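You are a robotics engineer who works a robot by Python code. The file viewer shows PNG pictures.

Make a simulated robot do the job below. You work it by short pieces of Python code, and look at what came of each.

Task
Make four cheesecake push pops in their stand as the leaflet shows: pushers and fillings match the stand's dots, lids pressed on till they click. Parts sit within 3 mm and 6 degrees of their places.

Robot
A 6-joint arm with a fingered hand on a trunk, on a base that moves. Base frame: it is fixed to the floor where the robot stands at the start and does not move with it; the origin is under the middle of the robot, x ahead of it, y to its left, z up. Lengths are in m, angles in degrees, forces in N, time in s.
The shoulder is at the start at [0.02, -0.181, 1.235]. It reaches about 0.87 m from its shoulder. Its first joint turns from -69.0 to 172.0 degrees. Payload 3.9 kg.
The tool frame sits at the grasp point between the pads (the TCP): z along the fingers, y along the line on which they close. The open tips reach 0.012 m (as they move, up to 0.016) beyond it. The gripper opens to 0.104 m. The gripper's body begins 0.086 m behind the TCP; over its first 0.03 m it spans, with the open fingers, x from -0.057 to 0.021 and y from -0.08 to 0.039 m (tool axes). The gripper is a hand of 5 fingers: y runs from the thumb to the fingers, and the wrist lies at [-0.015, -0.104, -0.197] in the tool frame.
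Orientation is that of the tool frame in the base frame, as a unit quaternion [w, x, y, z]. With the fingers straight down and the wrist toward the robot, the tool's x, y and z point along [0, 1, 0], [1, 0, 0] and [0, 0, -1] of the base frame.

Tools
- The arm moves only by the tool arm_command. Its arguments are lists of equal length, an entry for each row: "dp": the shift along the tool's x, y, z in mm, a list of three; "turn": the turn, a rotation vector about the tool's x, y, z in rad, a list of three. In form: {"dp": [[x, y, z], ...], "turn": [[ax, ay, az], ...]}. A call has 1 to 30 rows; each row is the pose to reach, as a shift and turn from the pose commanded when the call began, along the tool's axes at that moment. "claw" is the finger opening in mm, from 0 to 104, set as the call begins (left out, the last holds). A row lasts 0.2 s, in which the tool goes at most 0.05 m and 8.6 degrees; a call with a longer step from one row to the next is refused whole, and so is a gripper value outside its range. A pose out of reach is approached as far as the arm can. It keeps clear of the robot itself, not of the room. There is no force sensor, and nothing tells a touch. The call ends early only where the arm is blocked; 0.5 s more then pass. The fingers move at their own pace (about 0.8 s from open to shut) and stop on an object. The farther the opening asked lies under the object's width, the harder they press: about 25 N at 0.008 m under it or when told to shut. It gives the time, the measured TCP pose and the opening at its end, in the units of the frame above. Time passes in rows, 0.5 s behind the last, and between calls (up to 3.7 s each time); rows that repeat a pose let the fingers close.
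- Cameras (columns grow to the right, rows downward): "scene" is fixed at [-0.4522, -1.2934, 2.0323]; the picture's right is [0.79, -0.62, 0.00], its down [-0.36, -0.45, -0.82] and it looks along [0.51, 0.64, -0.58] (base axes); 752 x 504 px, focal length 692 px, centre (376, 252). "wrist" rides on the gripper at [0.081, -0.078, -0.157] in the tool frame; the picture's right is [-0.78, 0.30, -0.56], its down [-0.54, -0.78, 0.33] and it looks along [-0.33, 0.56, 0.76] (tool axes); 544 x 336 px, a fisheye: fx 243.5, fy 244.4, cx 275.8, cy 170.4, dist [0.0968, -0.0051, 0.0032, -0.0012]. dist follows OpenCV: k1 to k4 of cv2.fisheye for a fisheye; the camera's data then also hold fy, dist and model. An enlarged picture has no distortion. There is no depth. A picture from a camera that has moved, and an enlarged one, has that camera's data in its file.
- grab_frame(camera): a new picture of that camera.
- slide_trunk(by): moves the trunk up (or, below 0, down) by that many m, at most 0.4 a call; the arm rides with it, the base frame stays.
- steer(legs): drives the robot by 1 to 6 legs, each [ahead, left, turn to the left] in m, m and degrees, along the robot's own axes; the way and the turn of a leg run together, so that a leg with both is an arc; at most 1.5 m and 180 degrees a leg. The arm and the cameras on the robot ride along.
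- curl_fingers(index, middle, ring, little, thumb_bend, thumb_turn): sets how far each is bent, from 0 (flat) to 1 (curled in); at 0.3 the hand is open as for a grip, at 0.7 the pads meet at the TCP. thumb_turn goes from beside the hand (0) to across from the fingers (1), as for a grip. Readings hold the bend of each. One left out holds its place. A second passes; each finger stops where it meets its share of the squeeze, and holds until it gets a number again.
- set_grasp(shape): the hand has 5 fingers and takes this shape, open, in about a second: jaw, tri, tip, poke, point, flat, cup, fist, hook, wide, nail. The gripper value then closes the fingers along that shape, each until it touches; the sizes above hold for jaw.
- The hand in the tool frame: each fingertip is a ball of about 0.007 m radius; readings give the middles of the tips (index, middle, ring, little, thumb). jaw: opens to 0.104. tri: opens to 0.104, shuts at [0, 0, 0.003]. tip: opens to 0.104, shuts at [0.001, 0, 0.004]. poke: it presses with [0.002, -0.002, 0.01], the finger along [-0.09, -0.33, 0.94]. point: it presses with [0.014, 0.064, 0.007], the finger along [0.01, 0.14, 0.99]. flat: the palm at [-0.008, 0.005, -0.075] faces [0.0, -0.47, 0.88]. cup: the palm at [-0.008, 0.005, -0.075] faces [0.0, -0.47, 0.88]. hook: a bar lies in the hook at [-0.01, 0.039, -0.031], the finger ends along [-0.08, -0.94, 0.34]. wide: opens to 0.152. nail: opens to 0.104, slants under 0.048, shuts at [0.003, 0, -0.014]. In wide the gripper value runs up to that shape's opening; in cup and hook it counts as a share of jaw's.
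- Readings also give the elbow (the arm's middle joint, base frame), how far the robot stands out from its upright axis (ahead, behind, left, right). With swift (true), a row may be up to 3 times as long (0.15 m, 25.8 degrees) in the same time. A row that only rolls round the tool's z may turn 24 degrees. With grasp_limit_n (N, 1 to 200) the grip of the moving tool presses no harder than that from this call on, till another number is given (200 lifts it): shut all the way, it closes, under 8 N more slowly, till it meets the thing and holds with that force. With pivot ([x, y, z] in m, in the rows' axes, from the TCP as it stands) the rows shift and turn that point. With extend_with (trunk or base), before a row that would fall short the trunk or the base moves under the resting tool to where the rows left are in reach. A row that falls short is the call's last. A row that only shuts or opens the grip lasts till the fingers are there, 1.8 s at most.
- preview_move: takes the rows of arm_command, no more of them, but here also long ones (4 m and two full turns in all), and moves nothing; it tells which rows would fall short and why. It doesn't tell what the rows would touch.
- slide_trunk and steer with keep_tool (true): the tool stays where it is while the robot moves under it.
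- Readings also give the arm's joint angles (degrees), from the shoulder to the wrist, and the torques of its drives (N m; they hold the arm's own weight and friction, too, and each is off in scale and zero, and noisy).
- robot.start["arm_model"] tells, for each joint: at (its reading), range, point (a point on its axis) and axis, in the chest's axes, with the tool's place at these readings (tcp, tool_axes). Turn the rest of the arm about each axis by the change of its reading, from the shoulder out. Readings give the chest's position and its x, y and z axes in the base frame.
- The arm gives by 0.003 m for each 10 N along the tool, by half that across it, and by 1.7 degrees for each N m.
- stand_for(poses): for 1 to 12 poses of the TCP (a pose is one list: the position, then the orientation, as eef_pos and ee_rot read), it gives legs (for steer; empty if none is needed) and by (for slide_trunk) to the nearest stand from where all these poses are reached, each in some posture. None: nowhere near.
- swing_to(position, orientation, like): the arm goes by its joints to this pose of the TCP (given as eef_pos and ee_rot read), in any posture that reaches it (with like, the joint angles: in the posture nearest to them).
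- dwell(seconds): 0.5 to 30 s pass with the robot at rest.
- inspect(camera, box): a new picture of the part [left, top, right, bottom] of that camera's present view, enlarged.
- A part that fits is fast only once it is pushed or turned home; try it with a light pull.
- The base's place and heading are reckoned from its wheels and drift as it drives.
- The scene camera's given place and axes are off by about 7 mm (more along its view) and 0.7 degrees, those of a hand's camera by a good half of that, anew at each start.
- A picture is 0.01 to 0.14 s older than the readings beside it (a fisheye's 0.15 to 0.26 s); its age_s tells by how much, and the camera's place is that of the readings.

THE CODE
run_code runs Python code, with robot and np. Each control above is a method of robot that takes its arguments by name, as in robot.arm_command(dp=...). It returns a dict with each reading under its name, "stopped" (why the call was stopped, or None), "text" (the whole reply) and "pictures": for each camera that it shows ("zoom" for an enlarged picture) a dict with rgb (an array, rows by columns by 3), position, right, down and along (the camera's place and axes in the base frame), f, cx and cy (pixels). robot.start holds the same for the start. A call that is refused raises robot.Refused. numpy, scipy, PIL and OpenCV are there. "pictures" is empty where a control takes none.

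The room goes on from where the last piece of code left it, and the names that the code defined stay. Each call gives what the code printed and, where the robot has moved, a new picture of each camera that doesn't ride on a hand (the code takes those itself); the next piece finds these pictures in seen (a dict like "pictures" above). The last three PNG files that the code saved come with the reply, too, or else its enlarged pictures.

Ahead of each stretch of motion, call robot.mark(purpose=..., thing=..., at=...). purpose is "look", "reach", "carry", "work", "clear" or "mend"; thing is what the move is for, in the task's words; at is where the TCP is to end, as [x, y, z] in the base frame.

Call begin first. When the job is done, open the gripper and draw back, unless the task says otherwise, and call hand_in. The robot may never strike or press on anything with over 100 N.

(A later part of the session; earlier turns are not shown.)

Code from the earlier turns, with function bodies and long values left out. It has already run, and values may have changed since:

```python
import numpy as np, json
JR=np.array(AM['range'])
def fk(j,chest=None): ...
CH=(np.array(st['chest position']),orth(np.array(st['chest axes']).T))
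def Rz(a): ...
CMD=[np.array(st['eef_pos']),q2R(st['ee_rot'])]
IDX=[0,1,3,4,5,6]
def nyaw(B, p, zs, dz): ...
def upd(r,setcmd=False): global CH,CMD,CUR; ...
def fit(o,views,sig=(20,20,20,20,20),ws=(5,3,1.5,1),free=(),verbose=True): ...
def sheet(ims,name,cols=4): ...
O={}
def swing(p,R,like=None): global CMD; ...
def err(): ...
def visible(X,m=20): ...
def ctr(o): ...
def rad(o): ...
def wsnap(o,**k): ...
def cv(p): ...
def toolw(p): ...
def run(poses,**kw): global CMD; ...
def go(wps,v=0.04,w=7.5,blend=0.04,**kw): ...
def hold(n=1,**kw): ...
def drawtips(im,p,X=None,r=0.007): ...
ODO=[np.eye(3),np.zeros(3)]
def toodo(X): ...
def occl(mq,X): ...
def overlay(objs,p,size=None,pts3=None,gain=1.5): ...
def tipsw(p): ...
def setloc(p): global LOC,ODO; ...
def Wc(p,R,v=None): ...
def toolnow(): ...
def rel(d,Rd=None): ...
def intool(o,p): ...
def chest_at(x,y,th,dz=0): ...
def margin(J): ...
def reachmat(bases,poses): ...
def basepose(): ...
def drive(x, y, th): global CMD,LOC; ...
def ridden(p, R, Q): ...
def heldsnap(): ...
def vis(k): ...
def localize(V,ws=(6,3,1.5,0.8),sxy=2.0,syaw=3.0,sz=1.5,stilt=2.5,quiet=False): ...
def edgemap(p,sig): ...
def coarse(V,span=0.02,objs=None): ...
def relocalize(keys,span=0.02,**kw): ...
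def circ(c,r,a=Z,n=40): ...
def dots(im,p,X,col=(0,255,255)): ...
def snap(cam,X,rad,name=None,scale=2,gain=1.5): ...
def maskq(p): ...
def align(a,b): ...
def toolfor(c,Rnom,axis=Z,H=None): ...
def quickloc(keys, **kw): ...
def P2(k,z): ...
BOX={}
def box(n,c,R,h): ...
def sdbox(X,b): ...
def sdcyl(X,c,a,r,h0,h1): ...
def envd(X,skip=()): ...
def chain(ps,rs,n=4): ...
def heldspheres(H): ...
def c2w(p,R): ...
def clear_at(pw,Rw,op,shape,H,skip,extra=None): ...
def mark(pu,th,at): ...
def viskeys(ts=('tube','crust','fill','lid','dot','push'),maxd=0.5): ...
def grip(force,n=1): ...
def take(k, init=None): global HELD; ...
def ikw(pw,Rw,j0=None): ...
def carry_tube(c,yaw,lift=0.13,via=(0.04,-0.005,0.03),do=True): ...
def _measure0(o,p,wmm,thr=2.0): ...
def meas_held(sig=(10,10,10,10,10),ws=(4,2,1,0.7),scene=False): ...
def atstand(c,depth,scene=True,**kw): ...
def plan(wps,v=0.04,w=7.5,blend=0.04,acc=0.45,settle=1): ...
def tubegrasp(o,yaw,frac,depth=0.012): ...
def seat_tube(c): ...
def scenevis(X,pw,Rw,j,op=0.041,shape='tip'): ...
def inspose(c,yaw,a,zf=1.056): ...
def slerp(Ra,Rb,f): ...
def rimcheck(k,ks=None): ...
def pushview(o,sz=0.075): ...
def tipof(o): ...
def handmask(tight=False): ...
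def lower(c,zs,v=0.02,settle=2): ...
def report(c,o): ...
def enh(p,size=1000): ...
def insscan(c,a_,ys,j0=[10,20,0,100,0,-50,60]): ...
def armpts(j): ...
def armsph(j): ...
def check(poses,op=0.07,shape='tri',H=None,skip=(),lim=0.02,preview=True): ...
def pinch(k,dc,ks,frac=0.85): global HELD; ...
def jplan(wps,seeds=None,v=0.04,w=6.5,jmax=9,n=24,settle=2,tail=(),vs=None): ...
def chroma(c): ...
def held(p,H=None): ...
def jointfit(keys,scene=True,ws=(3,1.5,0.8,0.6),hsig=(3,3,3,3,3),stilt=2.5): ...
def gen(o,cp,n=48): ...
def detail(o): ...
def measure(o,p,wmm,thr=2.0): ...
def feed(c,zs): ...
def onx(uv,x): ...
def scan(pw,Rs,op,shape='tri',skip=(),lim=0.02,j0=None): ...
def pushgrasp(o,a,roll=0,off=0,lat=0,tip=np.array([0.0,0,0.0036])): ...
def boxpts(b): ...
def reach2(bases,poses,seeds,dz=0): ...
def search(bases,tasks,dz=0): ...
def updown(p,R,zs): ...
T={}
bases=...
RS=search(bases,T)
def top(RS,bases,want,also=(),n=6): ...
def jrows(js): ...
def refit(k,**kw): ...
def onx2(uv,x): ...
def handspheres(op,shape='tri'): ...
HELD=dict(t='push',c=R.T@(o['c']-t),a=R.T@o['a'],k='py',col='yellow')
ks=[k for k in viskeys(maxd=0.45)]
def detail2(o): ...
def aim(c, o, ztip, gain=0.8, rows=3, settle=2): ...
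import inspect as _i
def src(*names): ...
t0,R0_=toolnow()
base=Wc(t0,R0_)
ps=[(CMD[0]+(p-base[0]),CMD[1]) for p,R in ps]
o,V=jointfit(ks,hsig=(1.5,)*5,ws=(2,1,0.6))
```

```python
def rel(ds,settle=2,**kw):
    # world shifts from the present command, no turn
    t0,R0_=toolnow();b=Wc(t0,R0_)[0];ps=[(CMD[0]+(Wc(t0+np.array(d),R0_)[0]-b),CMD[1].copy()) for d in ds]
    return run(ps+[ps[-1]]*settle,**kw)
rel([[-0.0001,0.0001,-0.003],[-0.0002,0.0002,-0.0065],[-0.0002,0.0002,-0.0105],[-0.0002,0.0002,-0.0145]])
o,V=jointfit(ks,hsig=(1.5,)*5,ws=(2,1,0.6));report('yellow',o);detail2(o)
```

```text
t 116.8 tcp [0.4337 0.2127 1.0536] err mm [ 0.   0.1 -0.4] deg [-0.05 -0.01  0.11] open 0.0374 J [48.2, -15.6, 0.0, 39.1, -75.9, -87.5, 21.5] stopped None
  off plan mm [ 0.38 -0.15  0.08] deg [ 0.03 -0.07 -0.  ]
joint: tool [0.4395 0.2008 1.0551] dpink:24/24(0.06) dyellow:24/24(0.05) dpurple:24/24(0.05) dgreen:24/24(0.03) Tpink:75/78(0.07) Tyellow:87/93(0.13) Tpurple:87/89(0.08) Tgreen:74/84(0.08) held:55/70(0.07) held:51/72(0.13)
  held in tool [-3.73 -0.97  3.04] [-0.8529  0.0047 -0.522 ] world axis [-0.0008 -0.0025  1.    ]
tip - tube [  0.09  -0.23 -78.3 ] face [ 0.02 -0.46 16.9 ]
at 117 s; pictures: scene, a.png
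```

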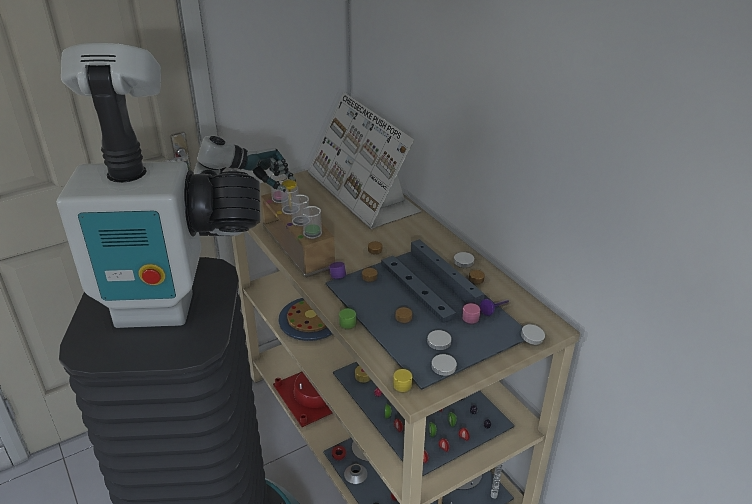

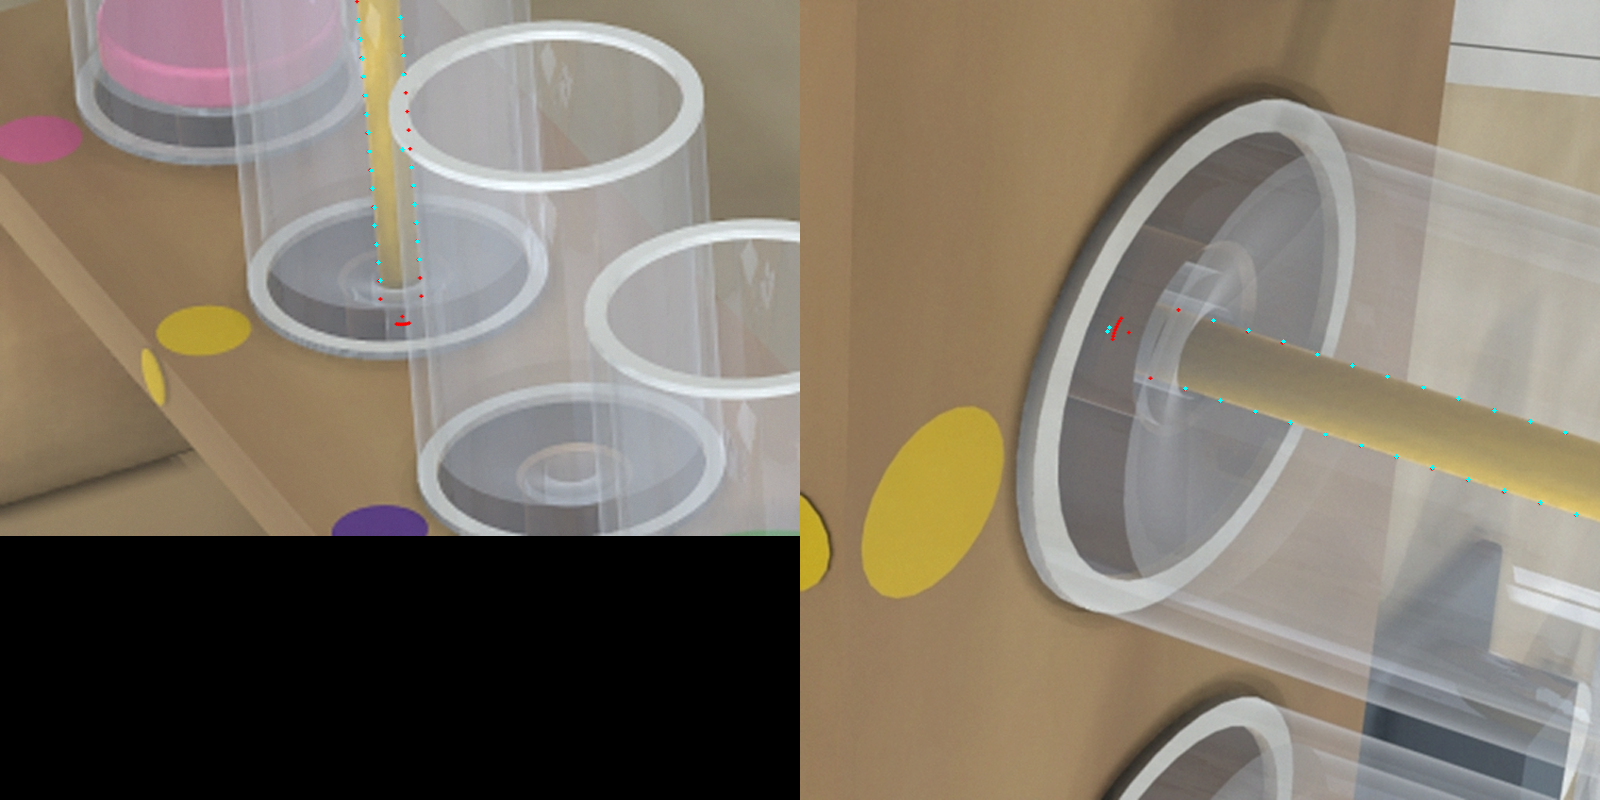

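```python
mark('clear','yellow pusher',toolnow()[0])
hold(2,claw=54);HELD=None
V=quickloc(ks)
p1=snap('scene',O['Tyellow']['c']-[0,0,0.05],0.09);p2=snap('wrist',O['Tyellow']['c']-[0,0,0.04],0.08)
sheet([enh(p1['rgb']),enh(p2['rgb'])],'a.png',2)
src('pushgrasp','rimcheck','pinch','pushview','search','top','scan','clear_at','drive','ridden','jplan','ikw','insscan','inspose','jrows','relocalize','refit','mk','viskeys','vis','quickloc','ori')
```

```text
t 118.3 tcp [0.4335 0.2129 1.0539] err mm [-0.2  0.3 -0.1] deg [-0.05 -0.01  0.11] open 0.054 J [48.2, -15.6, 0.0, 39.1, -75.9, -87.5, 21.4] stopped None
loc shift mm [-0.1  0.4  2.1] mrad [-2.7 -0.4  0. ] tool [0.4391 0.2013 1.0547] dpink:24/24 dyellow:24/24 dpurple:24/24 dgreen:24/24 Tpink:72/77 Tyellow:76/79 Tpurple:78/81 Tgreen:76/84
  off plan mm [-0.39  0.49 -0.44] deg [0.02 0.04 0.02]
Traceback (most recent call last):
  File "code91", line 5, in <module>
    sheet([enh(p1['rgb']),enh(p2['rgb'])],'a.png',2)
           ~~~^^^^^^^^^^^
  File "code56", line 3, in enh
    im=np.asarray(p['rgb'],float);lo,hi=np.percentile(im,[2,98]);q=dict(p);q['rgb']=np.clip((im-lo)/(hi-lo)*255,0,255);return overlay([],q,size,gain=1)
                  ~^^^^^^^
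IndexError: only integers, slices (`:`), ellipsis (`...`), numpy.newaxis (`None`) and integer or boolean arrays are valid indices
at 118 s; pictures: scene, 679_zoom.png, 680_zoom.png, 681_zoom.png
```

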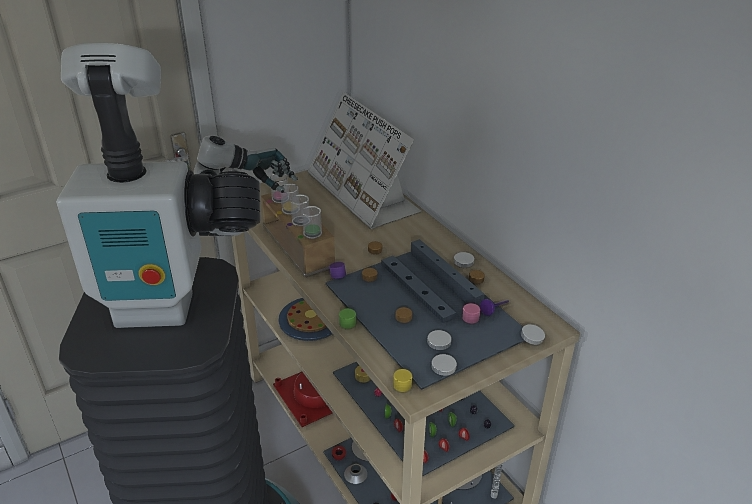

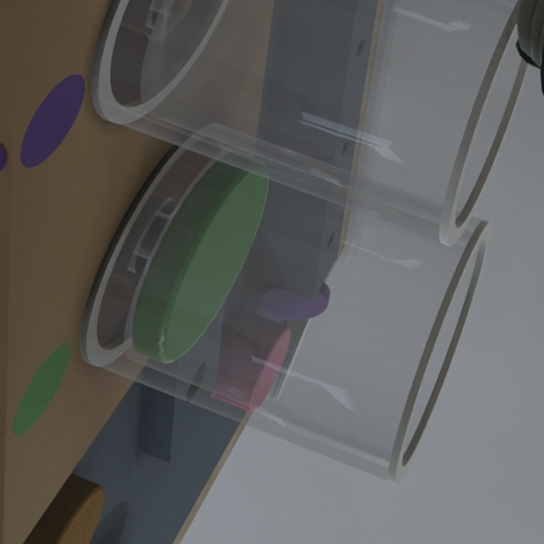

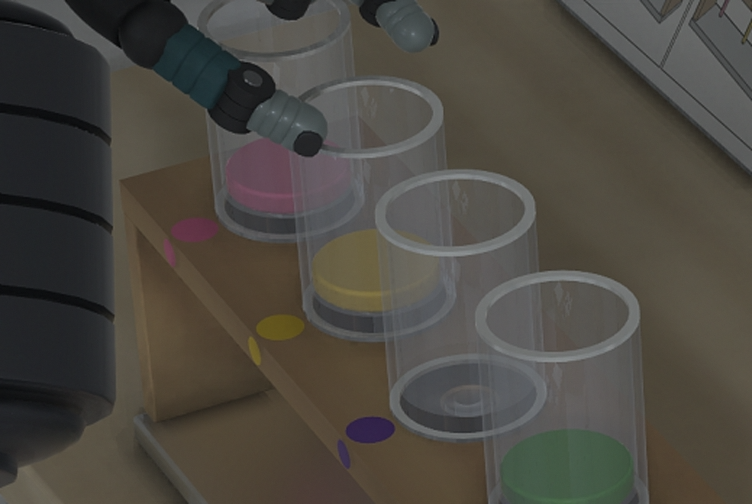

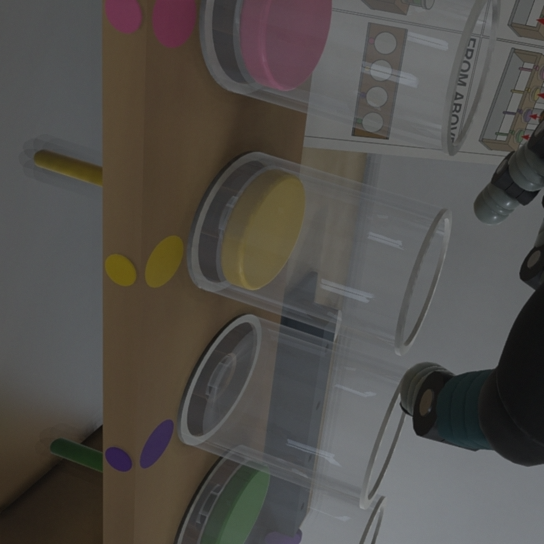

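```python
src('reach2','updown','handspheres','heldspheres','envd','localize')
print(type(T), {k:(len(v),len(v[0][0])) for k,v in T.items()} if isinstance(T,dict) else T)
print({k:v.shape for k,v in RS.items()}, len(bases), np.array(bases).min(0),np.array(bases).max(0))
p=snap('scene',ctr(O['pv']),0.09);o_=fit(O['pv'],[p],sig=(3,3,0.5,3,3),ws=(3,1.5,0.8));print(np.round((o_['c']-O['pv']['c'])*1e3,1))
sheet([overlay([o_],p,1400)],'a.png')
```

```text
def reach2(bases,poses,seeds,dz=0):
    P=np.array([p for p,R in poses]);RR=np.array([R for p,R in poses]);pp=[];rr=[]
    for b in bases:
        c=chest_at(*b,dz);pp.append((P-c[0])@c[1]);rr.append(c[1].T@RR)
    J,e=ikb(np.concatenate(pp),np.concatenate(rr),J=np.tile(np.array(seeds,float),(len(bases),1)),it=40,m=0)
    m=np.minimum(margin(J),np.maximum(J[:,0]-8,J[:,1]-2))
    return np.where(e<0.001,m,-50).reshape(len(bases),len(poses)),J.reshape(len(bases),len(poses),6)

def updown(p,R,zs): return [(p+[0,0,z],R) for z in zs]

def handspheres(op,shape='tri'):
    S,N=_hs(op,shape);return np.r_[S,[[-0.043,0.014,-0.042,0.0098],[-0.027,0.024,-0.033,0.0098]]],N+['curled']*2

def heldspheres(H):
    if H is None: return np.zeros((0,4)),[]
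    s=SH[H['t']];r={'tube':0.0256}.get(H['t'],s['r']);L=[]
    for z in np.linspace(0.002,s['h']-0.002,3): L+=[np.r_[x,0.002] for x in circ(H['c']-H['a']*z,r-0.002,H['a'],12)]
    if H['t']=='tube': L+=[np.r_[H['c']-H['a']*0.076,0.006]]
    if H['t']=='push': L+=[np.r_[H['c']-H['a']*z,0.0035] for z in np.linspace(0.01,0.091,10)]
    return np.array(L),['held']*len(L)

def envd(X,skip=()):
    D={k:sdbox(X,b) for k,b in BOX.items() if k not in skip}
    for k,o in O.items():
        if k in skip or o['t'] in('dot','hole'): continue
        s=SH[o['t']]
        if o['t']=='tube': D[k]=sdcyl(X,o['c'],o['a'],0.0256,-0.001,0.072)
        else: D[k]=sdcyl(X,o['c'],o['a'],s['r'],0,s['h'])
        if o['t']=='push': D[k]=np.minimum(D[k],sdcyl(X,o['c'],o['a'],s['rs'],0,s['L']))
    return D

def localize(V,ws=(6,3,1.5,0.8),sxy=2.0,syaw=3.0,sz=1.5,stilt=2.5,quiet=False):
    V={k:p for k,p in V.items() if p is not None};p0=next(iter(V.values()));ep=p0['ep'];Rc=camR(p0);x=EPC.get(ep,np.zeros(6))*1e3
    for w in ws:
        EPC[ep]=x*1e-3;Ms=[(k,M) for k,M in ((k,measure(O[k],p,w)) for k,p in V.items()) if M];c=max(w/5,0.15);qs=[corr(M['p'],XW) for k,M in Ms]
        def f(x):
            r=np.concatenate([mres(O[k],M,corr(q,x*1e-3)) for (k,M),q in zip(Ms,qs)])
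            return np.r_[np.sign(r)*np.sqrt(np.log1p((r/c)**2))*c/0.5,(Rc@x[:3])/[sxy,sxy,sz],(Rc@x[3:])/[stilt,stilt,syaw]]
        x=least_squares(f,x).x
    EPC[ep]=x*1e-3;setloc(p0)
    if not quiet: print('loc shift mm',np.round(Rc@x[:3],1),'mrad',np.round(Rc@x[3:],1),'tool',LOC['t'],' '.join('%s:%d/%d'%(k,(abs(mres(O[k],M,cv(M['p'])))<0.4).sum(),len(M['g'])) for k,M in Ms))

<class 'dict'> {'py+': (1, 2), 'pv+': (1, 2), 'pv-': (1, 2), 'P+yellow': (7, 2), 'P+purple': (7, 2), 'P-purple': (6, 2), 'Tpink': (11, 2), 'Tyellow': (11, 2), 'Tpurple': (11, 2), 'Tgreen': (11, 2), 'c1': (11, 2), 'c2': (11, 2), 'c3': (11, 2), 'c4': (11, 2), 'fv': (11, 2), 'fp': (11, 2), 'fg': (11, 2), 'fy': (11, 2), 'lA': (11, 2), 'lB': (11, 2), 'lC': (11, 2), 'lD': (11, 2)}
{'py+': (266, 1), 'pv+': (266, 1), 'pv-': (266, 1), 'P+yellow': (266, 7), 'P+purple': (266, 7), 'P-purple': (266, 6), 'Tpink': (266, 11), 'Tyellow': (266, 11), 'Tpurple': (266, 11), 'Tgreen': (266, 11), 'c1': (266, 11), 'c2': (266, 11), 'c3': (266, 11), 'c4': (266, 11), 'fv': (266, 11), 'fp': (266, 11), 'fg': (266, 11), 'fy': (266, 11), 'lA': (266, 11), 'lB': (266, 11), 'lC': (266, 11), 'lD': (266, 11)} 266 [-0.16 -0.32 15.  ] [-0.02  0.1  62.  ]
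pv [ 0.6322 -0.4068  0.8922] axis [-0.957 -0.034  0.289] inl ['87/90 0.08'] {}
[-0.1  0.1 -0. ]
at 118 s; pictures: a.png
```

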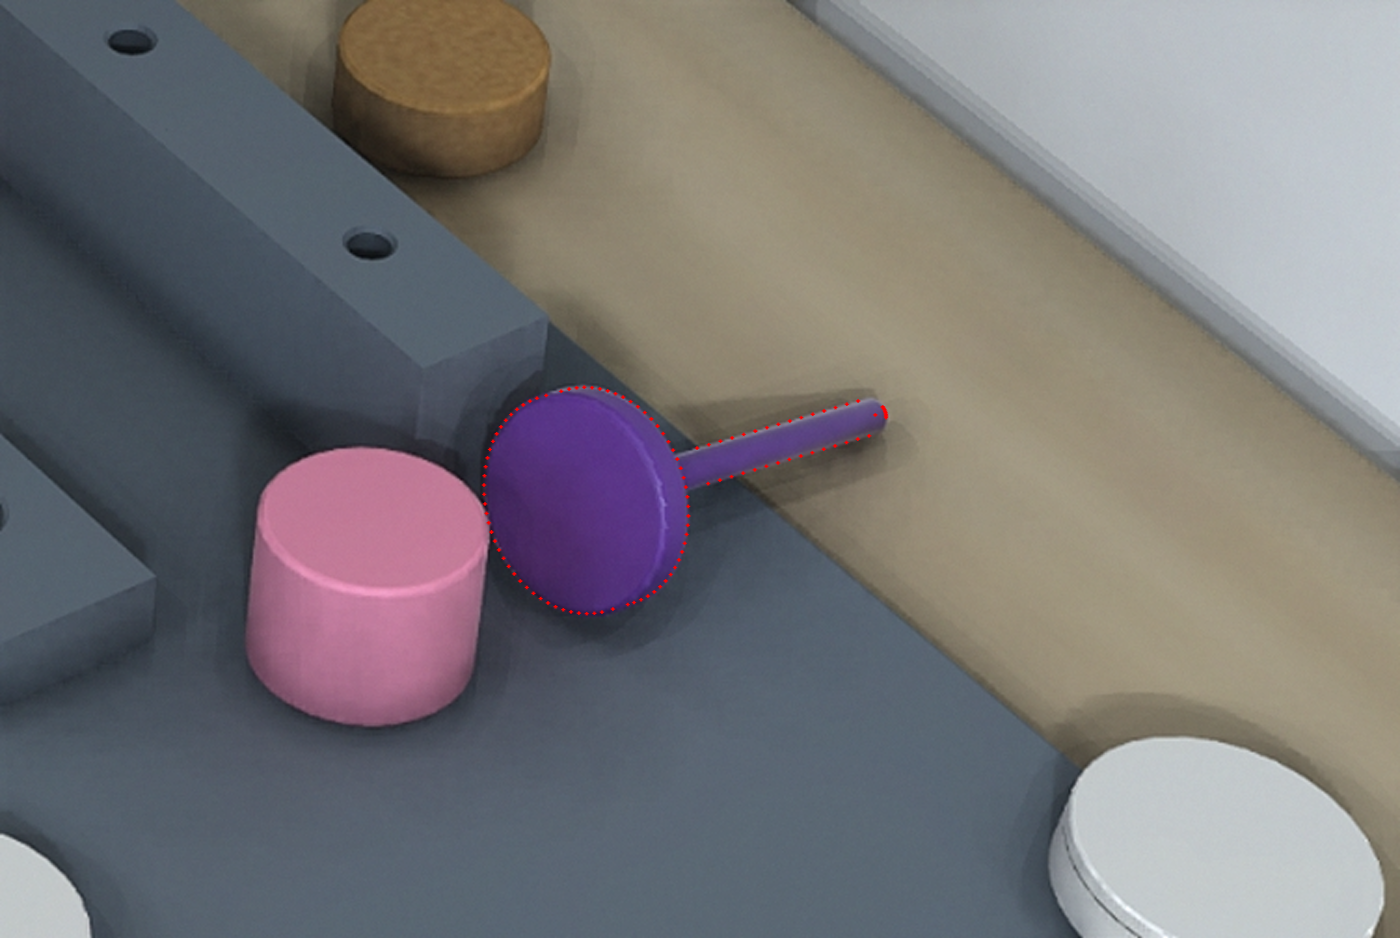

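```python
O['pv']=o_
print(T['c1'][0][0],T['c1'][0][1],T['Tpink'][0][0]); print([np.round(nyaw(a[0][1])) if False else np.round(np.degrees(np.arctan2(a[0][1][1,1],a[0][1][0,1]))) for a,s in T['c1']])
print(T['pv-'],T['pv+'])
al=['pv-','pv+','P-purple','P+purple','Tpink','Tyellow','Tpurple','Tgreen','c1','c2','c3','c4','fv','fp','fg','fy','lA','lB','lC','lD']
for want in (['pv-','P-purple','c1','c2','c4','Tyellow'],['pv+','P+purple'],['Tpink','c3','c4','Tgreen'],['Tpink','fp'],['Tpink','c1'],['Tyellow','fy'],['Tgreen','lB','lD'],['Tpink','lA'],['Tgreen','lC'],['Tpurple','lB']):
    print(want);top(RS,bases,want,[k for k in al if k not in want],n=3)
```

```text
[(array([ 0.4592, -0.2852,  0.8866]), array([[ 0.7071,  0.7071,  0.    ],
       [ 0.7071, -0.7071,  0.    ],
       [ 0.    ,  0.    , -1.    ]])), (array([ 0.4592, -0.2852,  0.9866]), array([[ 0.7071,  0.7071,  0.    ],
       [ 0.7071, -0.7071,  0.    ],
       [ 0.    ,  0.    , -1.    ]]))] [15, 25, 80, -65, -70, 0] [(array([0.4523, 0.2694, 1.0487]), array([[ 0.5  ,  0.866,  0.   ],
       [ 0.866, -0.5  ,  0.   ],
       [ 0.   ,  0.   , -1.   ]])), (array([0.4523, 0.2694, 1.0937]), array([[ 0.5  ,  0.866,  0.   ],
       [ 0.866, -0.5  ,  0.   ],
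       [ 0.   ,  0.   , -1.   ]]))]
[np.float64(-45.0), np.float64(-30.0), np.float64(-15.0), np.float64(0.0), np.float64(15.0), np.float64(30.0), np.float64(45.0), np.float64(60.0), np.float64(75.0), np.float64(90.0), np.float64(105.0)]
[([(array([ 0.6382, -0.4282,  0.8945]), array([[-0.9183, -0.2758,  0.284 ],
       [-0.2635,  0.9612,  0.0815],
       [-0.2954,  0.    , -0.9554]])), (array([ 0.6382, -0.4282,  0.9545]), array([[-0.9183, -0.2758,  0.284 ],
       [-0.2635,  0.9612,  0.0815],
       [-0.2954,  0.    , -0.9554]]))], [10, 50, 50, 80, -70, -80])] [([(array([ 0.6384, -0.4281,  0.8946]), array([[ 0.9277,  0.2758,  0.2517],
       [ 0.2661, -0.9612,  0.0722],
       [ 0.2619, -0.    , -0.9651]])), (array([ 0.6384, -0.4281,  0.9546]), array([[ 0.9277,  0.2758,  0.2517],
       [ 0.2661, -0.9612,  0.0722],
       [ 0.2619, -0.    , -0.9651]]))], [-5, 50, 70, 10, -78, 130])]
['pv-', 'P-purple', 'c1', 'c2', 'c4', 'Tyellow']
(-0.08, -0.32, 54) {'pv-': 33, 'P-purple': 28, 'c1': 17, 'c2': 24, 'c4': 19, 'Tyellow': 13} | {'pv+': 16, 'P+purple': 4, 'Tpurple': 22, 'Tgreen': 17, 'c3': 12, 'fv': 19, 'fp': 37, 'fg': 11}
(-0.05, -0.26, 46) {'pv-': 36, 'P-purple': 22, 'c1': 12, 'c2': 19, 'c4': 31, 'Tyellow': 13} | {'pv+': 17, 'Tpurple': 13, 'Tgreen': 11, 'c3': 30, 'fv': 13, 'fp': 33, 'fg': 6}
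(-0.05, -0.2, 38) {'pv-': 10, 'P-purple': 21, 'c1': 34, 'c2': 16, 'c4': 23, 'Tyellow': 10} | {'pv+': 22, 'Tpink': 1, 'Tpurple': 8, 'Tgreen': 6, 'c3': 28, 'fv': 8, 'fp': 45, 'fg': 7, 'lC': 41}
['pv+', 'P+purple']
(-0.16, -0.32, 62) {'pv+': 29, 'P+purple': 22} | {'P-purple': 33, 'Tpurple': 32, 'Tgreen': 23, 'c1': 12, 'c2': 36, 'fv': 27, 'fg': 11}
(-0.16, -0.26, 62) {'pv+': 34, 'P+purple': 19} | {'P-purple': 32, 'Tyellow': 32, 'Tpurple': 26, 'Tgreen': 22, 'c2': 45, 'c3': 2, 'fv': 35, 'fg': 3}
(-0.16, -0.26, 54) {'pv+': 23, 'P+purple': 19} | {'P-purple': 32, 'Tyellow': 19, 'Tpurple': 27, 'Tgreen': 20, 'c1': 25, 'c2': 32, 'fv': 23, 'fp': 26, 'fg': 13}
['Tpink', 'c3', 'c4', 'Tgreen']
(-0.08, -0.2, 62) {'Tpink': 29, 'c3': 38, 'c4': 35, 'Tgreen': 25} | {'P-purple': 32, 'P+purple': 10, 'Tyellow': 20, 'Tpurple': 16, 'c2': 21, 'fv': 29, 'lA': 7}
(-0.05, -0.2, 62) {'Tpink': 26, 'c3': 39, 'c4': 31, 'Tgreen': 24} | {'P-purple': 26, 'P+purple': 6, 'Tyellow': 19, 'Tpurple': 13, 'c2': 17, 'fv': 23, 'lA': 31}
(-0.08, -0.14, 54) {'Tpink': 23, 'c3': 34, 'c4': 30, 'Tgreen': 22} | {'P-purple': 30, 'P+purple': 6, 'Tyellow': 18, 'Tpurple': 11, 'c2': 36, 'fv': 29}
['Tpink', 'fp']
(-0.16, -0.08, 46) {'Tpink': 27, 'fp': 37} | {'P-purple': 35, 'P+purple': 10, 'Tyellow': 23, 'Tpurple': 16, 'Tgreen': 20, 'c2': 45, 'c3': 27, 'fv': 38}
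(-0.16, -0.02, 38) {'Tpink': 23, 'fp': 26} | {'P-purple': 31, 'P+purple': 9, 'Tyellow': 20, 'Tpurple': 16, 'Tgreen': 16, 'c1': 33, 'c2': 40, 'c3': 24, 'fv': 34}
(-0.16, -0.14, 46) {'Tpink': 19, 'fp': 44} | {'pv+': 4, 'P-purple': 24, 'P+purple': 10, 'Tyellow': 25, 'Tpurple': 20, 'Tgreen': 15, 'c1': 33, 'c2': 36, 'c3': 12, 'fv': 28, 'fg': 8, 'lB': 12}
['Tpink', 'c1']
(-0.16, -0.02, 38) {'Tpink': 23, 'c1': 33} | {'P-purple': 31, 'P+purple': 9, 'Tyellow': 20, 'Tpurple': 16, 'Tgreen': 16, 'c2': 40, 'c3': 24, 'fv': 34, 'fp': 25}
(-0.16, 0.04, 30) {'Tpink': 19, 'c1': 41} | {'P-purple': 28, 'P+purple': 9, 'Tyellow': 17, 'Tpurple': 16, 'Tgreen': 14, 'c2': 35, 'c3': 16, 'fv': 30, 'fg': 15, 'lB': 19}
(-0.16, 0.1, 30) {'Tpink': 19, 'c1': 19} | {'P-purple': 39, 'P+purple': 14, 'Tyellow': 16, 'Tpurple': 13, 'Tgreen': 24, 'c2': 42, 'c3': 22, 'fv': 40, 'lB': 12}
['Tyellow', 'fy']
(-0.16, 0.1, 15) {'Tyellow': 13, 'fy': 22} | {'P-purple': 26, 'P+purple': 9, 'Tpink': 9, 'Tpurple': 13, 'Tgreen': 14, 'c1': 38, 'c2': 27, 'fv': 18, 'fg': 40, 'lB': 25, 'lD': 28}
(-0.16, -0.02, 22) {'Tyellow': 12, 'fy': 18} | {'P-purple': 25, 'P+purple': 8, 'Tpink': 5, 'Tpurple': 13, 'Tgreen': 13, 'c1': 40, 'c2': 26, 'fv': 19, 'fg': 33, 'lB': 41, 'lD': 46}
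(-0.16, 0.04, 15) {'Tyellow': 11, 'fy': 29} | {'P-purple': 27, 'P+purple': 9, 'Tpink': 2, 'Tpurple': 10, 'Tgreen': 11, 'c1': 34, 'c2': 28, 'fv': 20, 'fg': 34, 'lB': 36, 'lD': 40}
['Tgreen', 'lB', 'lD']
(-0.16, -0.26, 38) {'Tgreen': 19, 'lB': 46, 'lD': 35} | {'P-purple': 21, 'P+purple': 1, 'Tpurple': 12, 'c1': 35, 'c2': 30, 'fv': 25, 'fp': 38, 'fg': 23}
(-0.16, -0.2, 38) {'Tgreen': 18, 'lB': 38, 'lD': 27} | {'P-purple': 31, 'P+purple': 5, 'Tyellow': 10, 'Tpurple': 19, 'c1': 45, 'c2': 26, 'fv': 21, 'fp': 40, 'fg': 30}
(-0.16, -0.14, 38) {'Tgreen': 17, 'lB': 26, 'lD': 19} | {'P-purple': 32, 'P+purple': 12, 'Tyellow': 19, 'Tpurple': 19, 'c1': 41, 'c2': 24, 'fv': 20, 'fp': 40, 'fg': 30}
['Tpink', 'lA']
(-0.05, -0.2, 62) {'Tpink': 26, 'lA': 32} | {'P-purple': 26, 'P+purple': 6, 'Tyellow': 19, 'Tpurple': 13, 'Tgreen': 23, 'c2': 17, 'c3': 38, 'c4': 30, 'fv': 23}
(-0.05, -0.26, 62) {'Tpink': 25, 'lA': 25} | {'P-purple': 27, 'P+purple': 6, 'Tyellow': 24, 'Tpurple': 17, 'Tgreen': 12, 'c2': 36, 'c3': 30, 'c4': 44, 'fv': 30}
(-0.02, -0.2, 62) {'Tpink': 22, 'lA': 41} | {'P-purple': 20, 'P+purple': 5, 'Tyellow': 16, 'Tpurple': 10, 'Tgreen': 18, 'c2': 13, 'c3': 39, 'c4': 36, 'fv': 11}
['Tgreen', 'lC']
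(-0.12, -0.32, 54) {'Tgreen': 23, 'lC': 27} | {'pv+': 22, 'P-purple': 34, 'P+purple': 10, 'Tpurple': 25, 'c1': 32, 'c2': 24, 'fv': 21, 'fp': 28, 'fg': 18}
(-0.12, -0.32, 46) {'Tgreen': 20, 'lC': 30} | {'pv+': 25, 'P-purple': 27, 'P+purple': 1, 'Tpurple': 13, 'c1': 39, 'c2': 27, 'fv': 25, 'fp': 46, 'fg': 23, 'lB': 34}
(-0.12, -0.26, 46) {'Tgreen': 18, 'lC': 24} | {'pv+': 27, 'P-purple': 32, 'P+purple': 4, 'Tyellow': 11, 'Tpurple': 21, 'c1': 42, 'c2': 21, 'fv': 19, 'fp': 41, 'fg': 19}
['Tpurple', 'lB']
(-0.16, -0.26, 46) {'Tpurple': 23, 'lB': 36} | {'pv+': 7, 'P-purple': 33, 'P+purple': 10, 'Tgreen': 22, 'c1': 48, 'c2': 28, 'fv': 25, 'fp': 44, 'fg': 27}
(-0.16, -0.2, 46) {'Tpurple': 23, 'lB': 27} | {'pv+': 9, 'P-purple': 31, 'P+purple': 16, 'Tyellow': 21, 'Tgreen': 19, 'c1': 37, 'c2': 28, 'fv': 19, 'fp': 46, 'fg': 12}
(-0.16, -0.14, 38) {'Tpurple': 20, 'lB': 26} | {'P-purple': 32, 'P+purple': 12, 'Tyellow': 19, 'Tgreen': 16, 'c1': 41, 'c2': 24, 'fv': 20, 'fp': 40, 'fg': 30, 'lD': 19}
at 118 s; pictures: none, as the robot has not moved
```

```python
import time
T2={k:(v if len(v)<11 else v[1:10]) for k,v in T.items() if k not in('py+','P+yellow')}
bases2=[(round(x,2),round(y,2),h) for x in np.arange(-0.28,-0.03,0.04) for y in np.arange(-0.36,0.05,0.05) for h in(22,30,38,46,54,62)]
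bases2=[b for b in bases2 if -((np.array(b[:2])-BOX['table'][0][:2])@BOX['table'][1][:2,0])-0.258>0.33]
t_=time.time();RS2=search(bases2,T2);print(len(bases2),time.time()-t_)
for want in (['pv-','P-purple','c3','c4','Tpurple','Tgreen'],['pv+','P+purple','c4'],['Tpink','Tyellow','Tpurple','Tgreen','fp','fg','fv','c1','c2'],['Tpink','Tyellow','Tpurple','Tgreen','fp','fg','fv','fy'],['Tyellow','fy','lB','lD'],['lA','lC','Tgreen']):
    print(want);top(RS2,bases2,want,[k for k in al if k not in want],n=3)
```

```text
366 46.37891387939453
['pv-', 'P-purple', 'c3', 'c4', 'Tpurple', 'Tgreen']
(np.float64(-0.08), np.float64(-0.31), 54) {'pv-': 31, 'P-purple': 27, 'c3': 18, 'c4': 20, 'Tpurple': 22, 'Tgreen': 19} | {'pv+': 17, 'P+purple': 4, 'Tyellow': 16, 'c1': 15, 'c2': 24, 'fv': 13, 'fg': 4}
(np.float64(-0.08), np.float64(-0.26), 54) {'pv-': 21, 'P-purple': 19, 'c3': 30, 'c4': 26, 'Tpurple': 20, 'Tgreen': 15} | {'pv+': 26, 'P+purple': 6, 'Tpink': 0, 'Tyellow': 24, 'c1': 4, 'c2': 32, 'fv': 18, 'fg': 2}
(np.float64(-0.04), np.float64(-0.26), 46) {'pv-': 40, 'P-purple': 21, 'c3': 30, 'c4': 34, 'Tpurple': 13, 'Tgreen': 10} | {'pv+': 16, 'Tyellow': 12, 'c1': 11, 'c2': 18, 'fv': 8, 'fg': 1, 'lC': 4}
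['pv+', 'P+purple', 'c4']
(np.float64(-0.08), np.float64(-0.36), 62) {'pv+': 18, 'P+purple': 13, 'c4': 25} | {'P-purple': 27, 'Tyellow': 9, 'Tpurple': 28, 'Tgreen': 21, 'c1': 14, 'c2': 29, 'c3': 11, 'fv': 16, 'fg': 4}
(np.float64(-0.08), np.float64(-0.26), 54) {'pv+': 26, 'P+purple': 7, 'c4': 26} | {'pv-': 20, 'P-purple': 19, 'Tpink': 0, 'Tyellow': 24, 'Tpurple': 19, 'Tgreen': 14, 'c1': 4, 'c2': 32, 'c3': 29, 'fv': 18, 'fg': 2}
(np.float64(-0.08), np.float64(-0.31), 54) {'pv+': 18, 'P+purple': 4, 'c4': 20} | {'pv-': 31, 'P-purple': 26, 'Tyellow': 16, 'Tpurple': 22, 'Tgreen': 18, 'c1': 15, 'c2': 24, 'c3': 17, 'fv': 13, 'fg': 4}
['Tpink', 'Tyellow', 'Tpurple', 'Tgreen', 'fp', 'fg', 'fv', 'c1', 'c2']
(np.float64(-0.2), np.float64(-0.11), 46) {'Tpink': 19, 'Tyellow': 29, 'Tpurple': 23, 'Tgreen': 19, 'fp': 26, 'fg': 12, 'fv': 32, 'c1': 36, 'c2': 39} | {'P-purple': 29, 'P+purple': 14, 'lB': 1}
(np.float64(-0.16), np.float64(-0.11), 38) {'Tpink': 12, 'Tyellow': 21, 'Tpurple': 19, 'Tgreen': 16, 'fp': 38, 'fg': 13, 'fv': 21, 'c1': 41, 'c2': 29} | {'P-purple': 29, 'P+purple': 11, 'lB': 17}
(np.float64(-0.16), np.float64(-0.06), 38) {'Tpink': 19, 'Tyellow': 20, 'Tpurple': 19, 'Tgreen': 13, 'fp': 33, 'fg': 12, 'fv': 28, 'c1': 40, 'c2': 35} | {'P-purple': 24, 'P+purple': 6, 'c3': 16, 'lB': 9}
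['Tpink', 'Tyellow', 'Tpurple', 'Tgreen', 'fp', 'fg', 'fv', 'fy']
(np.float64(-0.28), np.float64(-0.36), 22) {'Tpink': -50, 'Tyellow': -50, 'Tpurple': -50, 'Tgreen': -50, 'fp': -50, 'fg': 17, 'fv': -50, 'fy': 22} | {'lB': 5, 'lD': 30}
(np.float64(-0.28), np.float64(-0.36), 30) {'Tpink': -50, 'Tyellow': -50, 'Tpurple': -50, 'Tgreen': -50, 'fp': -50, 'fg': 26, 'fv': -50, 'fy': 35} | {'c1': 9, 'lB': 25, 'lD': 29}
(np.float64(-0.28), np.float64(-0.36), 38) {'Tpink': -50, 'Tyellow': -50, 'Tpurple': -50, 'Tgreen': -50, 'fp': -50, 'fg': 24, 'fv': -50, 'fy': 44} | {'c1': 27, 'lB': 27, 'lD': 41}
['Tyellow', 'fy', 'lB', 'lD']
(np.float64(-0.24), np.float64(-0.06), 30) {'Tyellow': 15, 'fy': 25, 'lB': 38, 'lD': 40} | {'P-purple': 37, 'P+purple': 21, 'Tpurple': 25, 'Tgreen': 23, 'c1': 39, 'c2': 29, 'fv': 28, 'fg': 43}
(np.float64(-0.2), np.float64(-0.01), 22) {'Tyellow': 13, 'fy': 31, 'lB': 39, 'lD': 40} | {'P-purple': 32, 'P+purple': 15, 'Tpink': 3, 'Tpurple': 18, 'Tgreen': 17, 'c1': 37, 'c2': 31, 'fv': 24, 'fg': 39}
(np.float64(-0.2), np.float64(0.04), 22) {'Tyellow': 20, 'fy': 13, 'lB': 30, 'lD': 35} | {'P-purple': 30, 'P+purple': 13, 'Tpink': 9, 'Tpurple': 18, 'Tgreen': 18, 'c1': 40, 'c2': 30, 'fv': 22, 'fg': 42}
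['lA', 'lC', 'Tgreen']
(np.float64(-0.28), np.float64(-0.36), 22) {'lA': -50, 'lC': -50, 'Tgreen': -50} | {'fg': 17, 'fy': 22, 'lB': 5, 'lD': 30}
(np.float64(-0.28), np.float64(-0.36), 30) {'lA': -50, 'lC': -50, 'Tgreen': -50} | {'c1': 9, 'fg': 25, 'fy': 35, 'lB': 25, 'lD': 29}
(np.float64(-0.28), np.float64(-0.36), 38) {'lA': -50, 'lC': -50, 'Tgreen': -50} | {'c1': 27, 'fg': 23, 'fy': 44, 'lB': 27, 'lD': 41}
at 118 s; pictures: none, as the robot has not moved
```

```python
T3={k:T2[k] for k in('pv+','pv-','P+purple','P-purple','c3','c4','c2','Tgreen','Tpurple','Tyellow')}
bases3=[(round(float(x),3),round(float(y),3),h) for x in np.arange(-0.14,-0.05,0.02) for y in np.arange(-0.38,-0.21,0.02) for h in(52,56,60,64,68,72)]
RS3=search(bases3,T3)
for want in (['pv+','P+purple','c3','c4','Tpurple','Tgreen'],['pv-','P-purple','c3','c4','Tpurple','Tgreen']):
    print(want);top(RS3,bases3,want,[k for k in T3 if k not in want],n=6)
print(JR[IDX]); print([ (np.round(np.degrees(np.arctan2(a[0][1][1,1],a[0][1][0,1]))),s) for a,s in T['P+purple']]); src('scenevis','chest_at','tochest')
```

```text
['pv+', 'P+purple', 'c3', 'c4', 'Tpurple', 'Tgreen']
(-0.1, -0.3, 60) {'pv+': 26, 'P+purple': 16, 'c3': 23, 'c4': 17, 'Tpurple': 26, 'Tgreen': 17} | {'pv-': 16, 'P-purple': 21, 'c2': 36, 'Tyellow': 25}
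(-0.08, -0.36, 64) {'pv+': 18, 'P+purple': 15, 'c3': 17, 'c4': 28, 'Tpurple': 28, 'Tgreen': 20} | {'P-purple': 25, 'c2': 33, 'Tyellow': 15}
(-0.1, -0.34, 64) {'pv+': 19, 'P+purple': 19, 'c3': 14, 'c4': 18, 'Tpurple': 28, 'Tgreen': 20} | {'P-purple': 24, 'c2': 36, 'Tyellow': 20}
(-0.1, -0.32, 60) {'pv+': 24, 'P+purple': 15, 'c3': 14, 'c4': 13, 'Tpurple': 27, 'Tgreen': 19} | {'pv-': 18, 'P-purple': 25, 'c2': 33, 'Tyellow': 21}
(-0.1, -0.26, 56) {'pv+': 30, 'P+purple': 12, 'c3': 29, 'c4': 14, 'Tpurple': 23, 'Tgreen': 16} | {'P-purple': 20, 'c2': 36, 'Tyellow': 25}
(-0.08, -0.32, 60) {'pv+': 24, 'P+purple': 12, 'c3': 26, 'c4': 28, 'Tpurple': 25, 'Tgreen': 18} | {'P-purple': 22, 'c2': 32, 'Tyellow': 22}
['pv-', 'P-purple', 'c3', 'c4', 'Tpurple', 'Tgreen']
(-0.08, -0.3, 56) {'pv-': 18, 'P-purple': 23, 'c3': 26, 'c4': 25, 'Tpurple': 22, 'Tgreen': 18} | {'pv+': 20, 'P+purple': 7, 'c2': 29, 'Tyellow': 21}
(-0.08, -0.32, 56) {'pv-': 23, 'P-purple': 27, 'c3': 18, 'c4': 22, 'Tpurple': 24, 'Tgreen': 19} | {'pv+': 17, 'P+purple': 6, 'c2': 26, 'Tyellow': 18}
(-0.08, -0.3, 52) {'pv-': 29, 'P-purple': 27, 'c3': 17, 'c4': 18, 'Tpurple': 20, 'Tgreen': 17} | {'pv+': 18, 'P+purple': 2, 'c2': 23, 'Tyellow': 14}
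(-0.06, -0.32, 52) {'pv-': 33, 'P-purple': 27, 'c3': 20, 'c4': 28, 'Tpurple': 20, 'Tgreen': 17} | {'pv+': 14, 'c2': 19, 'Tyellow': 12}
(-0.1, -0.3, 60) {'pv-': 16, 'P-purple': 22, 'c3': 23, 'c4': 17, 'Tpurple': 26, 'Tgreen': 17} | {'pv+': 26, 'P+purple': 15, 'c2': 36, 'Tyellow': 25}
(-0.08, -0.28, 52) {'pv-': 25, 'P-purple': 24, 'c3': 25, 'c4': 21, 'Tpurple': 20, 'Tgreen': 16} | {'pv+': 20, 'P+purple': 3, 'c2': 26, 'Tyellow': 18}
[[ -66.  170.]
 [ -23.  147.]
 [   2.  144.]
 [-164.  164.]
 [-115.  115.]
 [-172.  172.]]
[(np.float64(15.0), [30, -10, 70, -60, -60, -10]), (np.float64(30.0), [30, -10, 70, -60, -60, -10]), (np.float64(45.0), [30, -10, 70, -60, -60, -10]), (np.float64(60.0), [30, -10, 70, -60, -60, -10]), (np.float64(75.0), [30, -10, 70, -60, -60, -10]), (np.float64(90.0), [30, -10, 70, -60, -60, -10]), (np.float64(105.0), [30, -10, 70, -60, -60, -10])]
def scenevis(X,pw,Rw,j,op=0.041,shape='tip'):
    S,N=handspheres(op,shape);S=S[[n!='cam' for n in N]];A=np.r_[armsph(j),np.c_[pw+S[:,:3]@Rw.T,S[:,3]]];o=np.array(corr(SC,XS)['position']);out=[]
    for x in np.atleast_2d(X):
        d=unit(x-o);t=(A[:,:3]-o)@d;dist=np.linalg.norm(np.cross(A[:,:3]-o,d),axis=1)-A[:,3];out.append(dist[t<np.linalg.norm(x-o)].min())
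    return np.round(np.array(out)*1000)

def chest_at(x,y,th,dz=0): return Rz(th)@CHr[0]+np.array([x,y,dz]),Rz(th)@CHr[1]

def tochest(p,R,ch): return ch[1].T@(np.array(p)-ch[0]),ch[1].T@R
at 118 s; pictures: none, as the robot has not moved
```

```python
from contextlib import contextmanager
@contextmanager
def atbase(Q,j):
    # pretend that the robot stands at Q with joints j (world frame = command frame)
    global CH,CUR,CMD,LOC
    sv=(CH,CUR,CMD,LOC);CH=chest_at(*Q);CUR=dict(CUR);CUR['joint angles']=list(j);p,R,_=fk(np.array(j,float));CMD=[p,R];LOC=dict(t=p,R=R,cp=p,cR=R,Ro=np.eye(3))
    try: yield
    finally: CH,CUR,CMD,LOC=sv
def j7(s): j=np.zeros(7);j[IDX]=s;return j
Q1=(-0.10,-0.30,60)
print(CH[0],chest_at(*basepose())[0], ODO)
def stickgrasp(o,a,d,tip=np.array([0,0,0.0036])):
    p,R=pushgrasp(o,a);return o['c']-o['a']*d-R@tip,R
def turned(o,deg):
    tp=tipof(o);n=dict(o);n['c']=tp+Rz(deg)@(o['c']-tp);n['a']=Rz(deg)@o['a'];return n
with atbase(Q1,j7([30,-10,70,-60,-60,-10])):
    insscan('purple',58,[15,30,45,60,75],j7([30,-10,70,-60,-60,-10]))
    insscan('purple',-56,[-30,-15,0,15,30,45])
    o=O['pv']
    for a_,sd in((58,[-5,50,70,10,-78,130]),(70,[-5,50,70,10,-78,130]),(-56,[10,50,50,80,-70,-80])):
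        scan(None,{'stick %d %d'%(a_,d*1000):stickgrasp(o,a_,d) for d in(0.028,0.035,0.042,0.05)},0.022,'tip',('pv',),0.02,j7(sd))
        sv=O['pv']
        for dg in (10,14,18,22):
            O['pv']=turned(sv,dg);p_,R=pushgrasp(O['pv'],a_);scan(None,{'rim %d turn %d'%(a_,dg):(p_,R)},0.054,'tip',('pv',),0.02,j7(sd));print('   vis',scenevis([O['pv']['c'],tipof(O['pv'])],p_,R,ikw(p_,R,j7(sd))[0],0.054))
        O['pv']=sv
```

```text
[-0.1136 -0.1606  1.3426] [-0.1146 -0.1601  1.3428] [array([[ 0.9998,  0.0185,  0.    ],
       [-0.0185,  0.9998,  0.    ],
       [ 0.    ,  0.    ,  1.    ]]), array([ 0.0012, -0.0019,  0.    ])]
purple 58 15 [ 70 -13   2 -66 -88  45] 41 [ 78 -13   2 -65 -94  38] 30 {} arm 164 lo [-25. -17.  -6.] hi [ 8. 23. 14.]
purple 58 30 [ 68 -13   2 -71 -82  39] 10 [ 71 -14  13 -69 -89  26] 0 {} arm 164 lo [-25. -18.  -6.] hi [ 8. 22.  8.]
purple 58 45 [ 49 -14  37 -74 -75  16] 0 [ 54 -15  47 -71 -81   3] 0 {'Tyellow': '10 index'} arm 165 lo [-25. -18.  -6.] hi [ 7. 22.  2.]
purple 58 60 [ 38 -15  58 -69 -63  -2] 0 [ 44 -16  66 -64 -71 -15] 0 {'Tyellow': '8 index', 'Tgreen': '11 thumb'} arm 167 lo [-26. -18.  -6.] hi [ 7. 22.  4.]
purple 58 75 [ 31 -14  73 -56 -54 -22] 0 [ 38 -16  81 -51 -65 -34] 0 {'Tyellow': '8 index', 'Tgreen': '8 thumb'} arm 152 lo [-26. -18.  -7.] hi [ 7. 22.  4.]
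purple -56 -30 [ 24 -11  81 -57 -60 119] 0 [ 31 -13  89 -53 -70 106] 0 {'Tgreen': '-9 curled'} arm 138 lo [-24. -17. -12.] hi [  7.   1. -10.]
purple -56 -15 [ 21  -7  89 -37 -53 100] 0 [ 29  -8  98 -34 -67  90] 0 {'Tgreen': '-9 curled'} arm 125 lo [-24. -17. -12.] hi [  8.  -1. -17.]
purple -56 0 [ 19   1  95 -13 -52  82] 0 [ 27   1 103 -11 -68  78] 0 {'Tgreen': '-9 curled'} arm 115 lo [-23. -17. -32.] hi [  8. -12. -35.]
purple -56 15 [ 20  10  96  12 -52  66] 0 [ 27  11 104  12 -67  69] 0 {'Tgreen': '-4 curled'} arm 110 lo [-35. -22. -28.] hi [-27. -28. -20.]
purple -56 30 [ 23  18  92  37 -54  49] 0 [ 30  20 100  36 -66  57] 0 {'Tgreen': '9 curled'} arm 109 lo [-22. -15.  -4.] hi [ 9. 10.  4.]
purple -56 45 [ 30  23  82  59 -60  29] 0 [ 35  26  90  57 -69  40] 0 {'Tgreen': '12 thumb'} arm 114 lo [-22. -15.  -4.] hi [ 9. 24.  3.]
stick 58 28 [ 14  44  54   6 -89 133] 0 {'table': '13 thumb', 'mat': '5 thumb', 'highbar': '-12 thumb', 'fp': '8 curled'}
stick 58 35 [ 17  44  50   4 -87 131] 0 {'table': '11 thumb', 'mat': '3 thumb', 'highbar': '-7 thumb', 'fp': '9 curled'}
stick 58 42 [ 20  43  45   2 -85 130] 0 {'table': '9 thumb', 'mat': '1 thumb', 'highbar': '-1 thumb', 'fp': '9 curled'}
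stick 58 50 [ 24  42  39   0 -82 129] 0 {'table': '7 thumb', 'mat': '-1 thumb', 'highbar': '5 thumb', 'fp': '12 curled'}
rim 58 turn 10 [ -5  52  73  16 -88 135] 0 {'mat': '12 thumb', 'highbar': '-5 thumb', 'fp': '6 thumb'}
   vis [-9. -6.]
rim 58 turn 14 [ -9  54  75  19 -84 135] 0 {'mat': '12 thumb', 'highbar': '2 thumb', 'fp': '3 thumb'}
   vis [-6. -7.]
rim 58 turn 18 [-13  57  77  21 -80 134] 0 {'mat': '12 thumb', 'highbar': '9 thumb', 'fp': '2 thumb'}
   vis [-6. -5.]
rim 58 turn 22 [-18  60  79  23 -76 134] 0 {'mat': '12 thumb', 'highbar': '17 thumb', 'fp': '3 thumb'}
   vis [ -5. -13.]
stick 70 28 [ 33  42  30   1 -87 118] 0 {'table': '13 thumb', 'mat': '5 thumb', 'highbar': '-7 thumb', 'fp': '19 curled'}
stick 70 35 [ 41  41  17  -5 -81 117] 0 {'table': '11 thumb', 'mat': '3 thumb', 'highbar': '-1 thumb'}
stick 70 42 [ 45  41  10  -8 -76 117] 4 {'table': '9 thumb', 'mat': '1 thumb', 'highbar': '5 thumb'}
stick 70 50 [ 45  41  10  -8 -75 117] 10 {'table': '7 thumb', 'mat': '-1 thumb', 'highbar': '12 thumb'}
rim 70 turn 10 [  9  49  60  15 -94 119] 0 {'mat': '12 thumb', 'highbar': '-6 thumb', 'fp': '9 thumb'}
   vis [-2. -5.]
rim 70 turn 14 [  5  50  63  17 -91 117] 0 {'mat': '12 thumb', 'highbar': '1 thumb', 'fp': '6 thumb'}
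   vis [-4. -2.]
rim 70 turn 18 [  2  52  65  19 -89 116] 0 {'mat': '12 thumb', 'highbar': '7 thumb', 'fp': '5 thumb'}
   vis [-5. -8.]
rim 70 turn 22 [ -2  54  67  21 -86 114] 0 {'mat': '12 thumb', 'highbar': '14 thumb', 'fp': '5 thumb'}
   vis [ -4. -11.]
stick -56 28 [  -6   69   46  119  -53 -101] 0 {'table': '13 thumb', 'mat': '5 thumb', 'highbar': '-11 index'}
stick -56 35 [   1   66   41  114  -56 -103] 0 {'table': '11 thumb', 'mat': '3 thumb', 'highbar': '-11 index'}
stick -56 42 [  10   64   33  108  -60 -106] 0 {'table': '9 thumb', 'mat': '2 thumb', 'highbar': '-7 index'}
stick -56 50 [  23   61   21   99  -64 -111] 3 {'table': '7 thumb', 'mat': '-0 index', 'highbar': '-2 index'}
rim -56 turn 10 [ -10   71   45  127  -60 -113] 0 {'mat': '12 thumb', 'highbar': '-1 index', 'fp': '4 index'}
   vis [20. -9.]
rim -56 turn 14 [   1   68   36  119  -68 -118] 0 {'mat': '12 thumb', 'highbar': '6 index', 'fp': '1 index'}
   vis [ 20. -11.]
rim -56 turn 18 [  19   65   21  104  -78 -127] 2 {'mat': '12 thumb', 'highbar': '14 index', 'fp': '0 index'}
   vis [20. -6.]
rim -56 turn 22 [  18   65   21  103  -79 -130] 9 {'mat': '12 thumb', 'fp': '2 index'}
   vis [20.  1.]
at 118 s; pictures: none, as the robot has not moved
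```

```python
def evalQ(Q):
    with atbase(Q,j7([30,-10,70,-60,-60,-10])):
        s='%s '%(Q,)
        for nm,(p,R),sd in(('stick',stickgrasp(O['pv'],55,0.048),[-5,50,70,10,-78,130]),('rim',pushgrasp(turned(O['pv'],17),58),[-5,50,70,10,-78,130])):
            j,e=ikw(p,R,j7(sd));s+=' %s %s e%.0f'%(nm,np.round(j[IDX]).astype(int).tolist(),e)
        best=None
        for yaw in(30,40,50,60,70):
            p,R=inspose('purple',yaw,58);j,e=ikw(p,R,j7([30,-10,70,-60,-60,-10]));j2,e2=ikw(p+[0,0,0.095],R,j)
            m=min(margin(np.array([j[IDX],j2[IDX]]))) if max(e,e2)<1 else -50
            if best is None or m>best[0]: best=(m,yaw,j,p,R)
        m,yaw,j,p,R=best;s+='\n      ins m%.0f yaw %d %s vis %s'%(m,yaw,np.round(j[IDX]).astype(int).tolist(),scenevis([np.r_[p[:2],z] for z in(0.975,1.0,1.03)],p+[0,0,0.02],R,j))
    r=search([Q],{k:T2[k] for k in('c1','c2','c3','c4','Tgreen','Tpurple','Tyellow','Tpink')});print(s,{k:int(v.max()) for k,v in r.items()})
for Q in((-0.10,-0.14,55),(-0.10,-0.18,55),(-0.10,-0.21,55),(-0.10,-0.21,50),(-0.11,-0.23,55),(-0.11,-0.22,59),(-0.09,-0.17,48)): evalQ(Q)
```

```text
(-0.1, -0.14, 55)  stick [8, 51, 45, 12, -72, 128] e0 rim [-35, 71, 73, 35, -59, 139] e0
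      ins m7 yaw 30 [32, -15, 69, -76, -85, 6] vis [59. 40. 17.] {'c1': -50, 'c2': 26, 'c3': 34, 'c4': 16, 'Tgreen': 25, 'Tpurple': 14, 'Tyellow': 19, 'Tpink': 26}
(-0.1, -0.18, 55)  stick [13, 48, 46, 7, -75, 128] e0 rim [-25, 65, 74, 29, -67, 135] e0
      ins m6 yaw 30 [38, -16, 57, -76, -85, 11] vis [34. 32. 17.] {'c1': -50, 'c2': 40, 'c3': 29, 'c4': 17, 'Tgreen': 16, 'Tpurple': 15, 'Tyellow': 22, 'Tpink': 26}
(-0.1, -0.21, 55)  stick [16, 45, 45, 3, -77, 129] e0 rim [-18, 60, 75, 24, -73, 132] e0
      ins m6 yaw 30 [44, -16, 46, -76, -86, 17] vis [16. 16. 17.] {'c1': -50, 'c2': 42, 'c3': 25, 'c4': 16, 'Tgreen': 13, 'Tpurple': 18, 'Tyellow': 24, 'Tpink': 21}
(-0.1, -0.21, 50)  stick [28, 39, 37, -7, -74, 125] e0 rim [-2, 51, 70, 12, -76, 120] e0
      ins m1 yaw 30 [47, -20, 39, -79, -84, 20] vis [16. 17. 17.] {'c1': 16, 'c2': 34, 'c3': 28, 'c4': 2, 'Tgreen': 14, 'Tpurple': 19, 'Tyellow': 22, 'Tpink': 13}
(-0.11, -0.23, 55)  stick [24, 42, 37, -2, -75, 127] e0 rim [-9, 56, 71, 19, -75, 127] e0
      ins m6 yaw 30 [50, -15, 35, -75, -85, 22] vis [14. 15. 17.] {'c1': -50, 'c2': 39, 'c3': 28, 'c4': 0, 'Tgreen': 14, 'Tpurple': 21, 'Tyellow': 26, 'Tpink': 14}
(-0.11, -0.22, 59)  stick [13, 48, 44, 8, -76, 131] e0 rim [-27, 66, 75, 31, -68, 139] e0
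      ins m10 yaw 30 [45, -12, 46, -73, -87, 17] vis [20. 19. 17.] {'c1': -50, 'c2': 41, 'c3': 29, 'c4': 13, 'Tgreen': 18, 'Tpurple': 18, 'Tyellow': 26, 'Tpink': 25}
(-0.09, -0.17, 48)  stick [23, 41, 41, -4, -74, 123] e0 rim [-6, 54, 71, 15, -73, 121] e0
      ins m-50 yaw 30 [38, -23, 54, -82, -82, 12] vis [31. 29. 17.] {'c1': -50, 'c2': 38, 'c3': 27, 'c4': 13, 'Tgreen': 11, 'Tpurple': 15, 'Tyellow': 19, 'Tpink': 18}
at 118 s; pictures: none, as the robot has not moved
```

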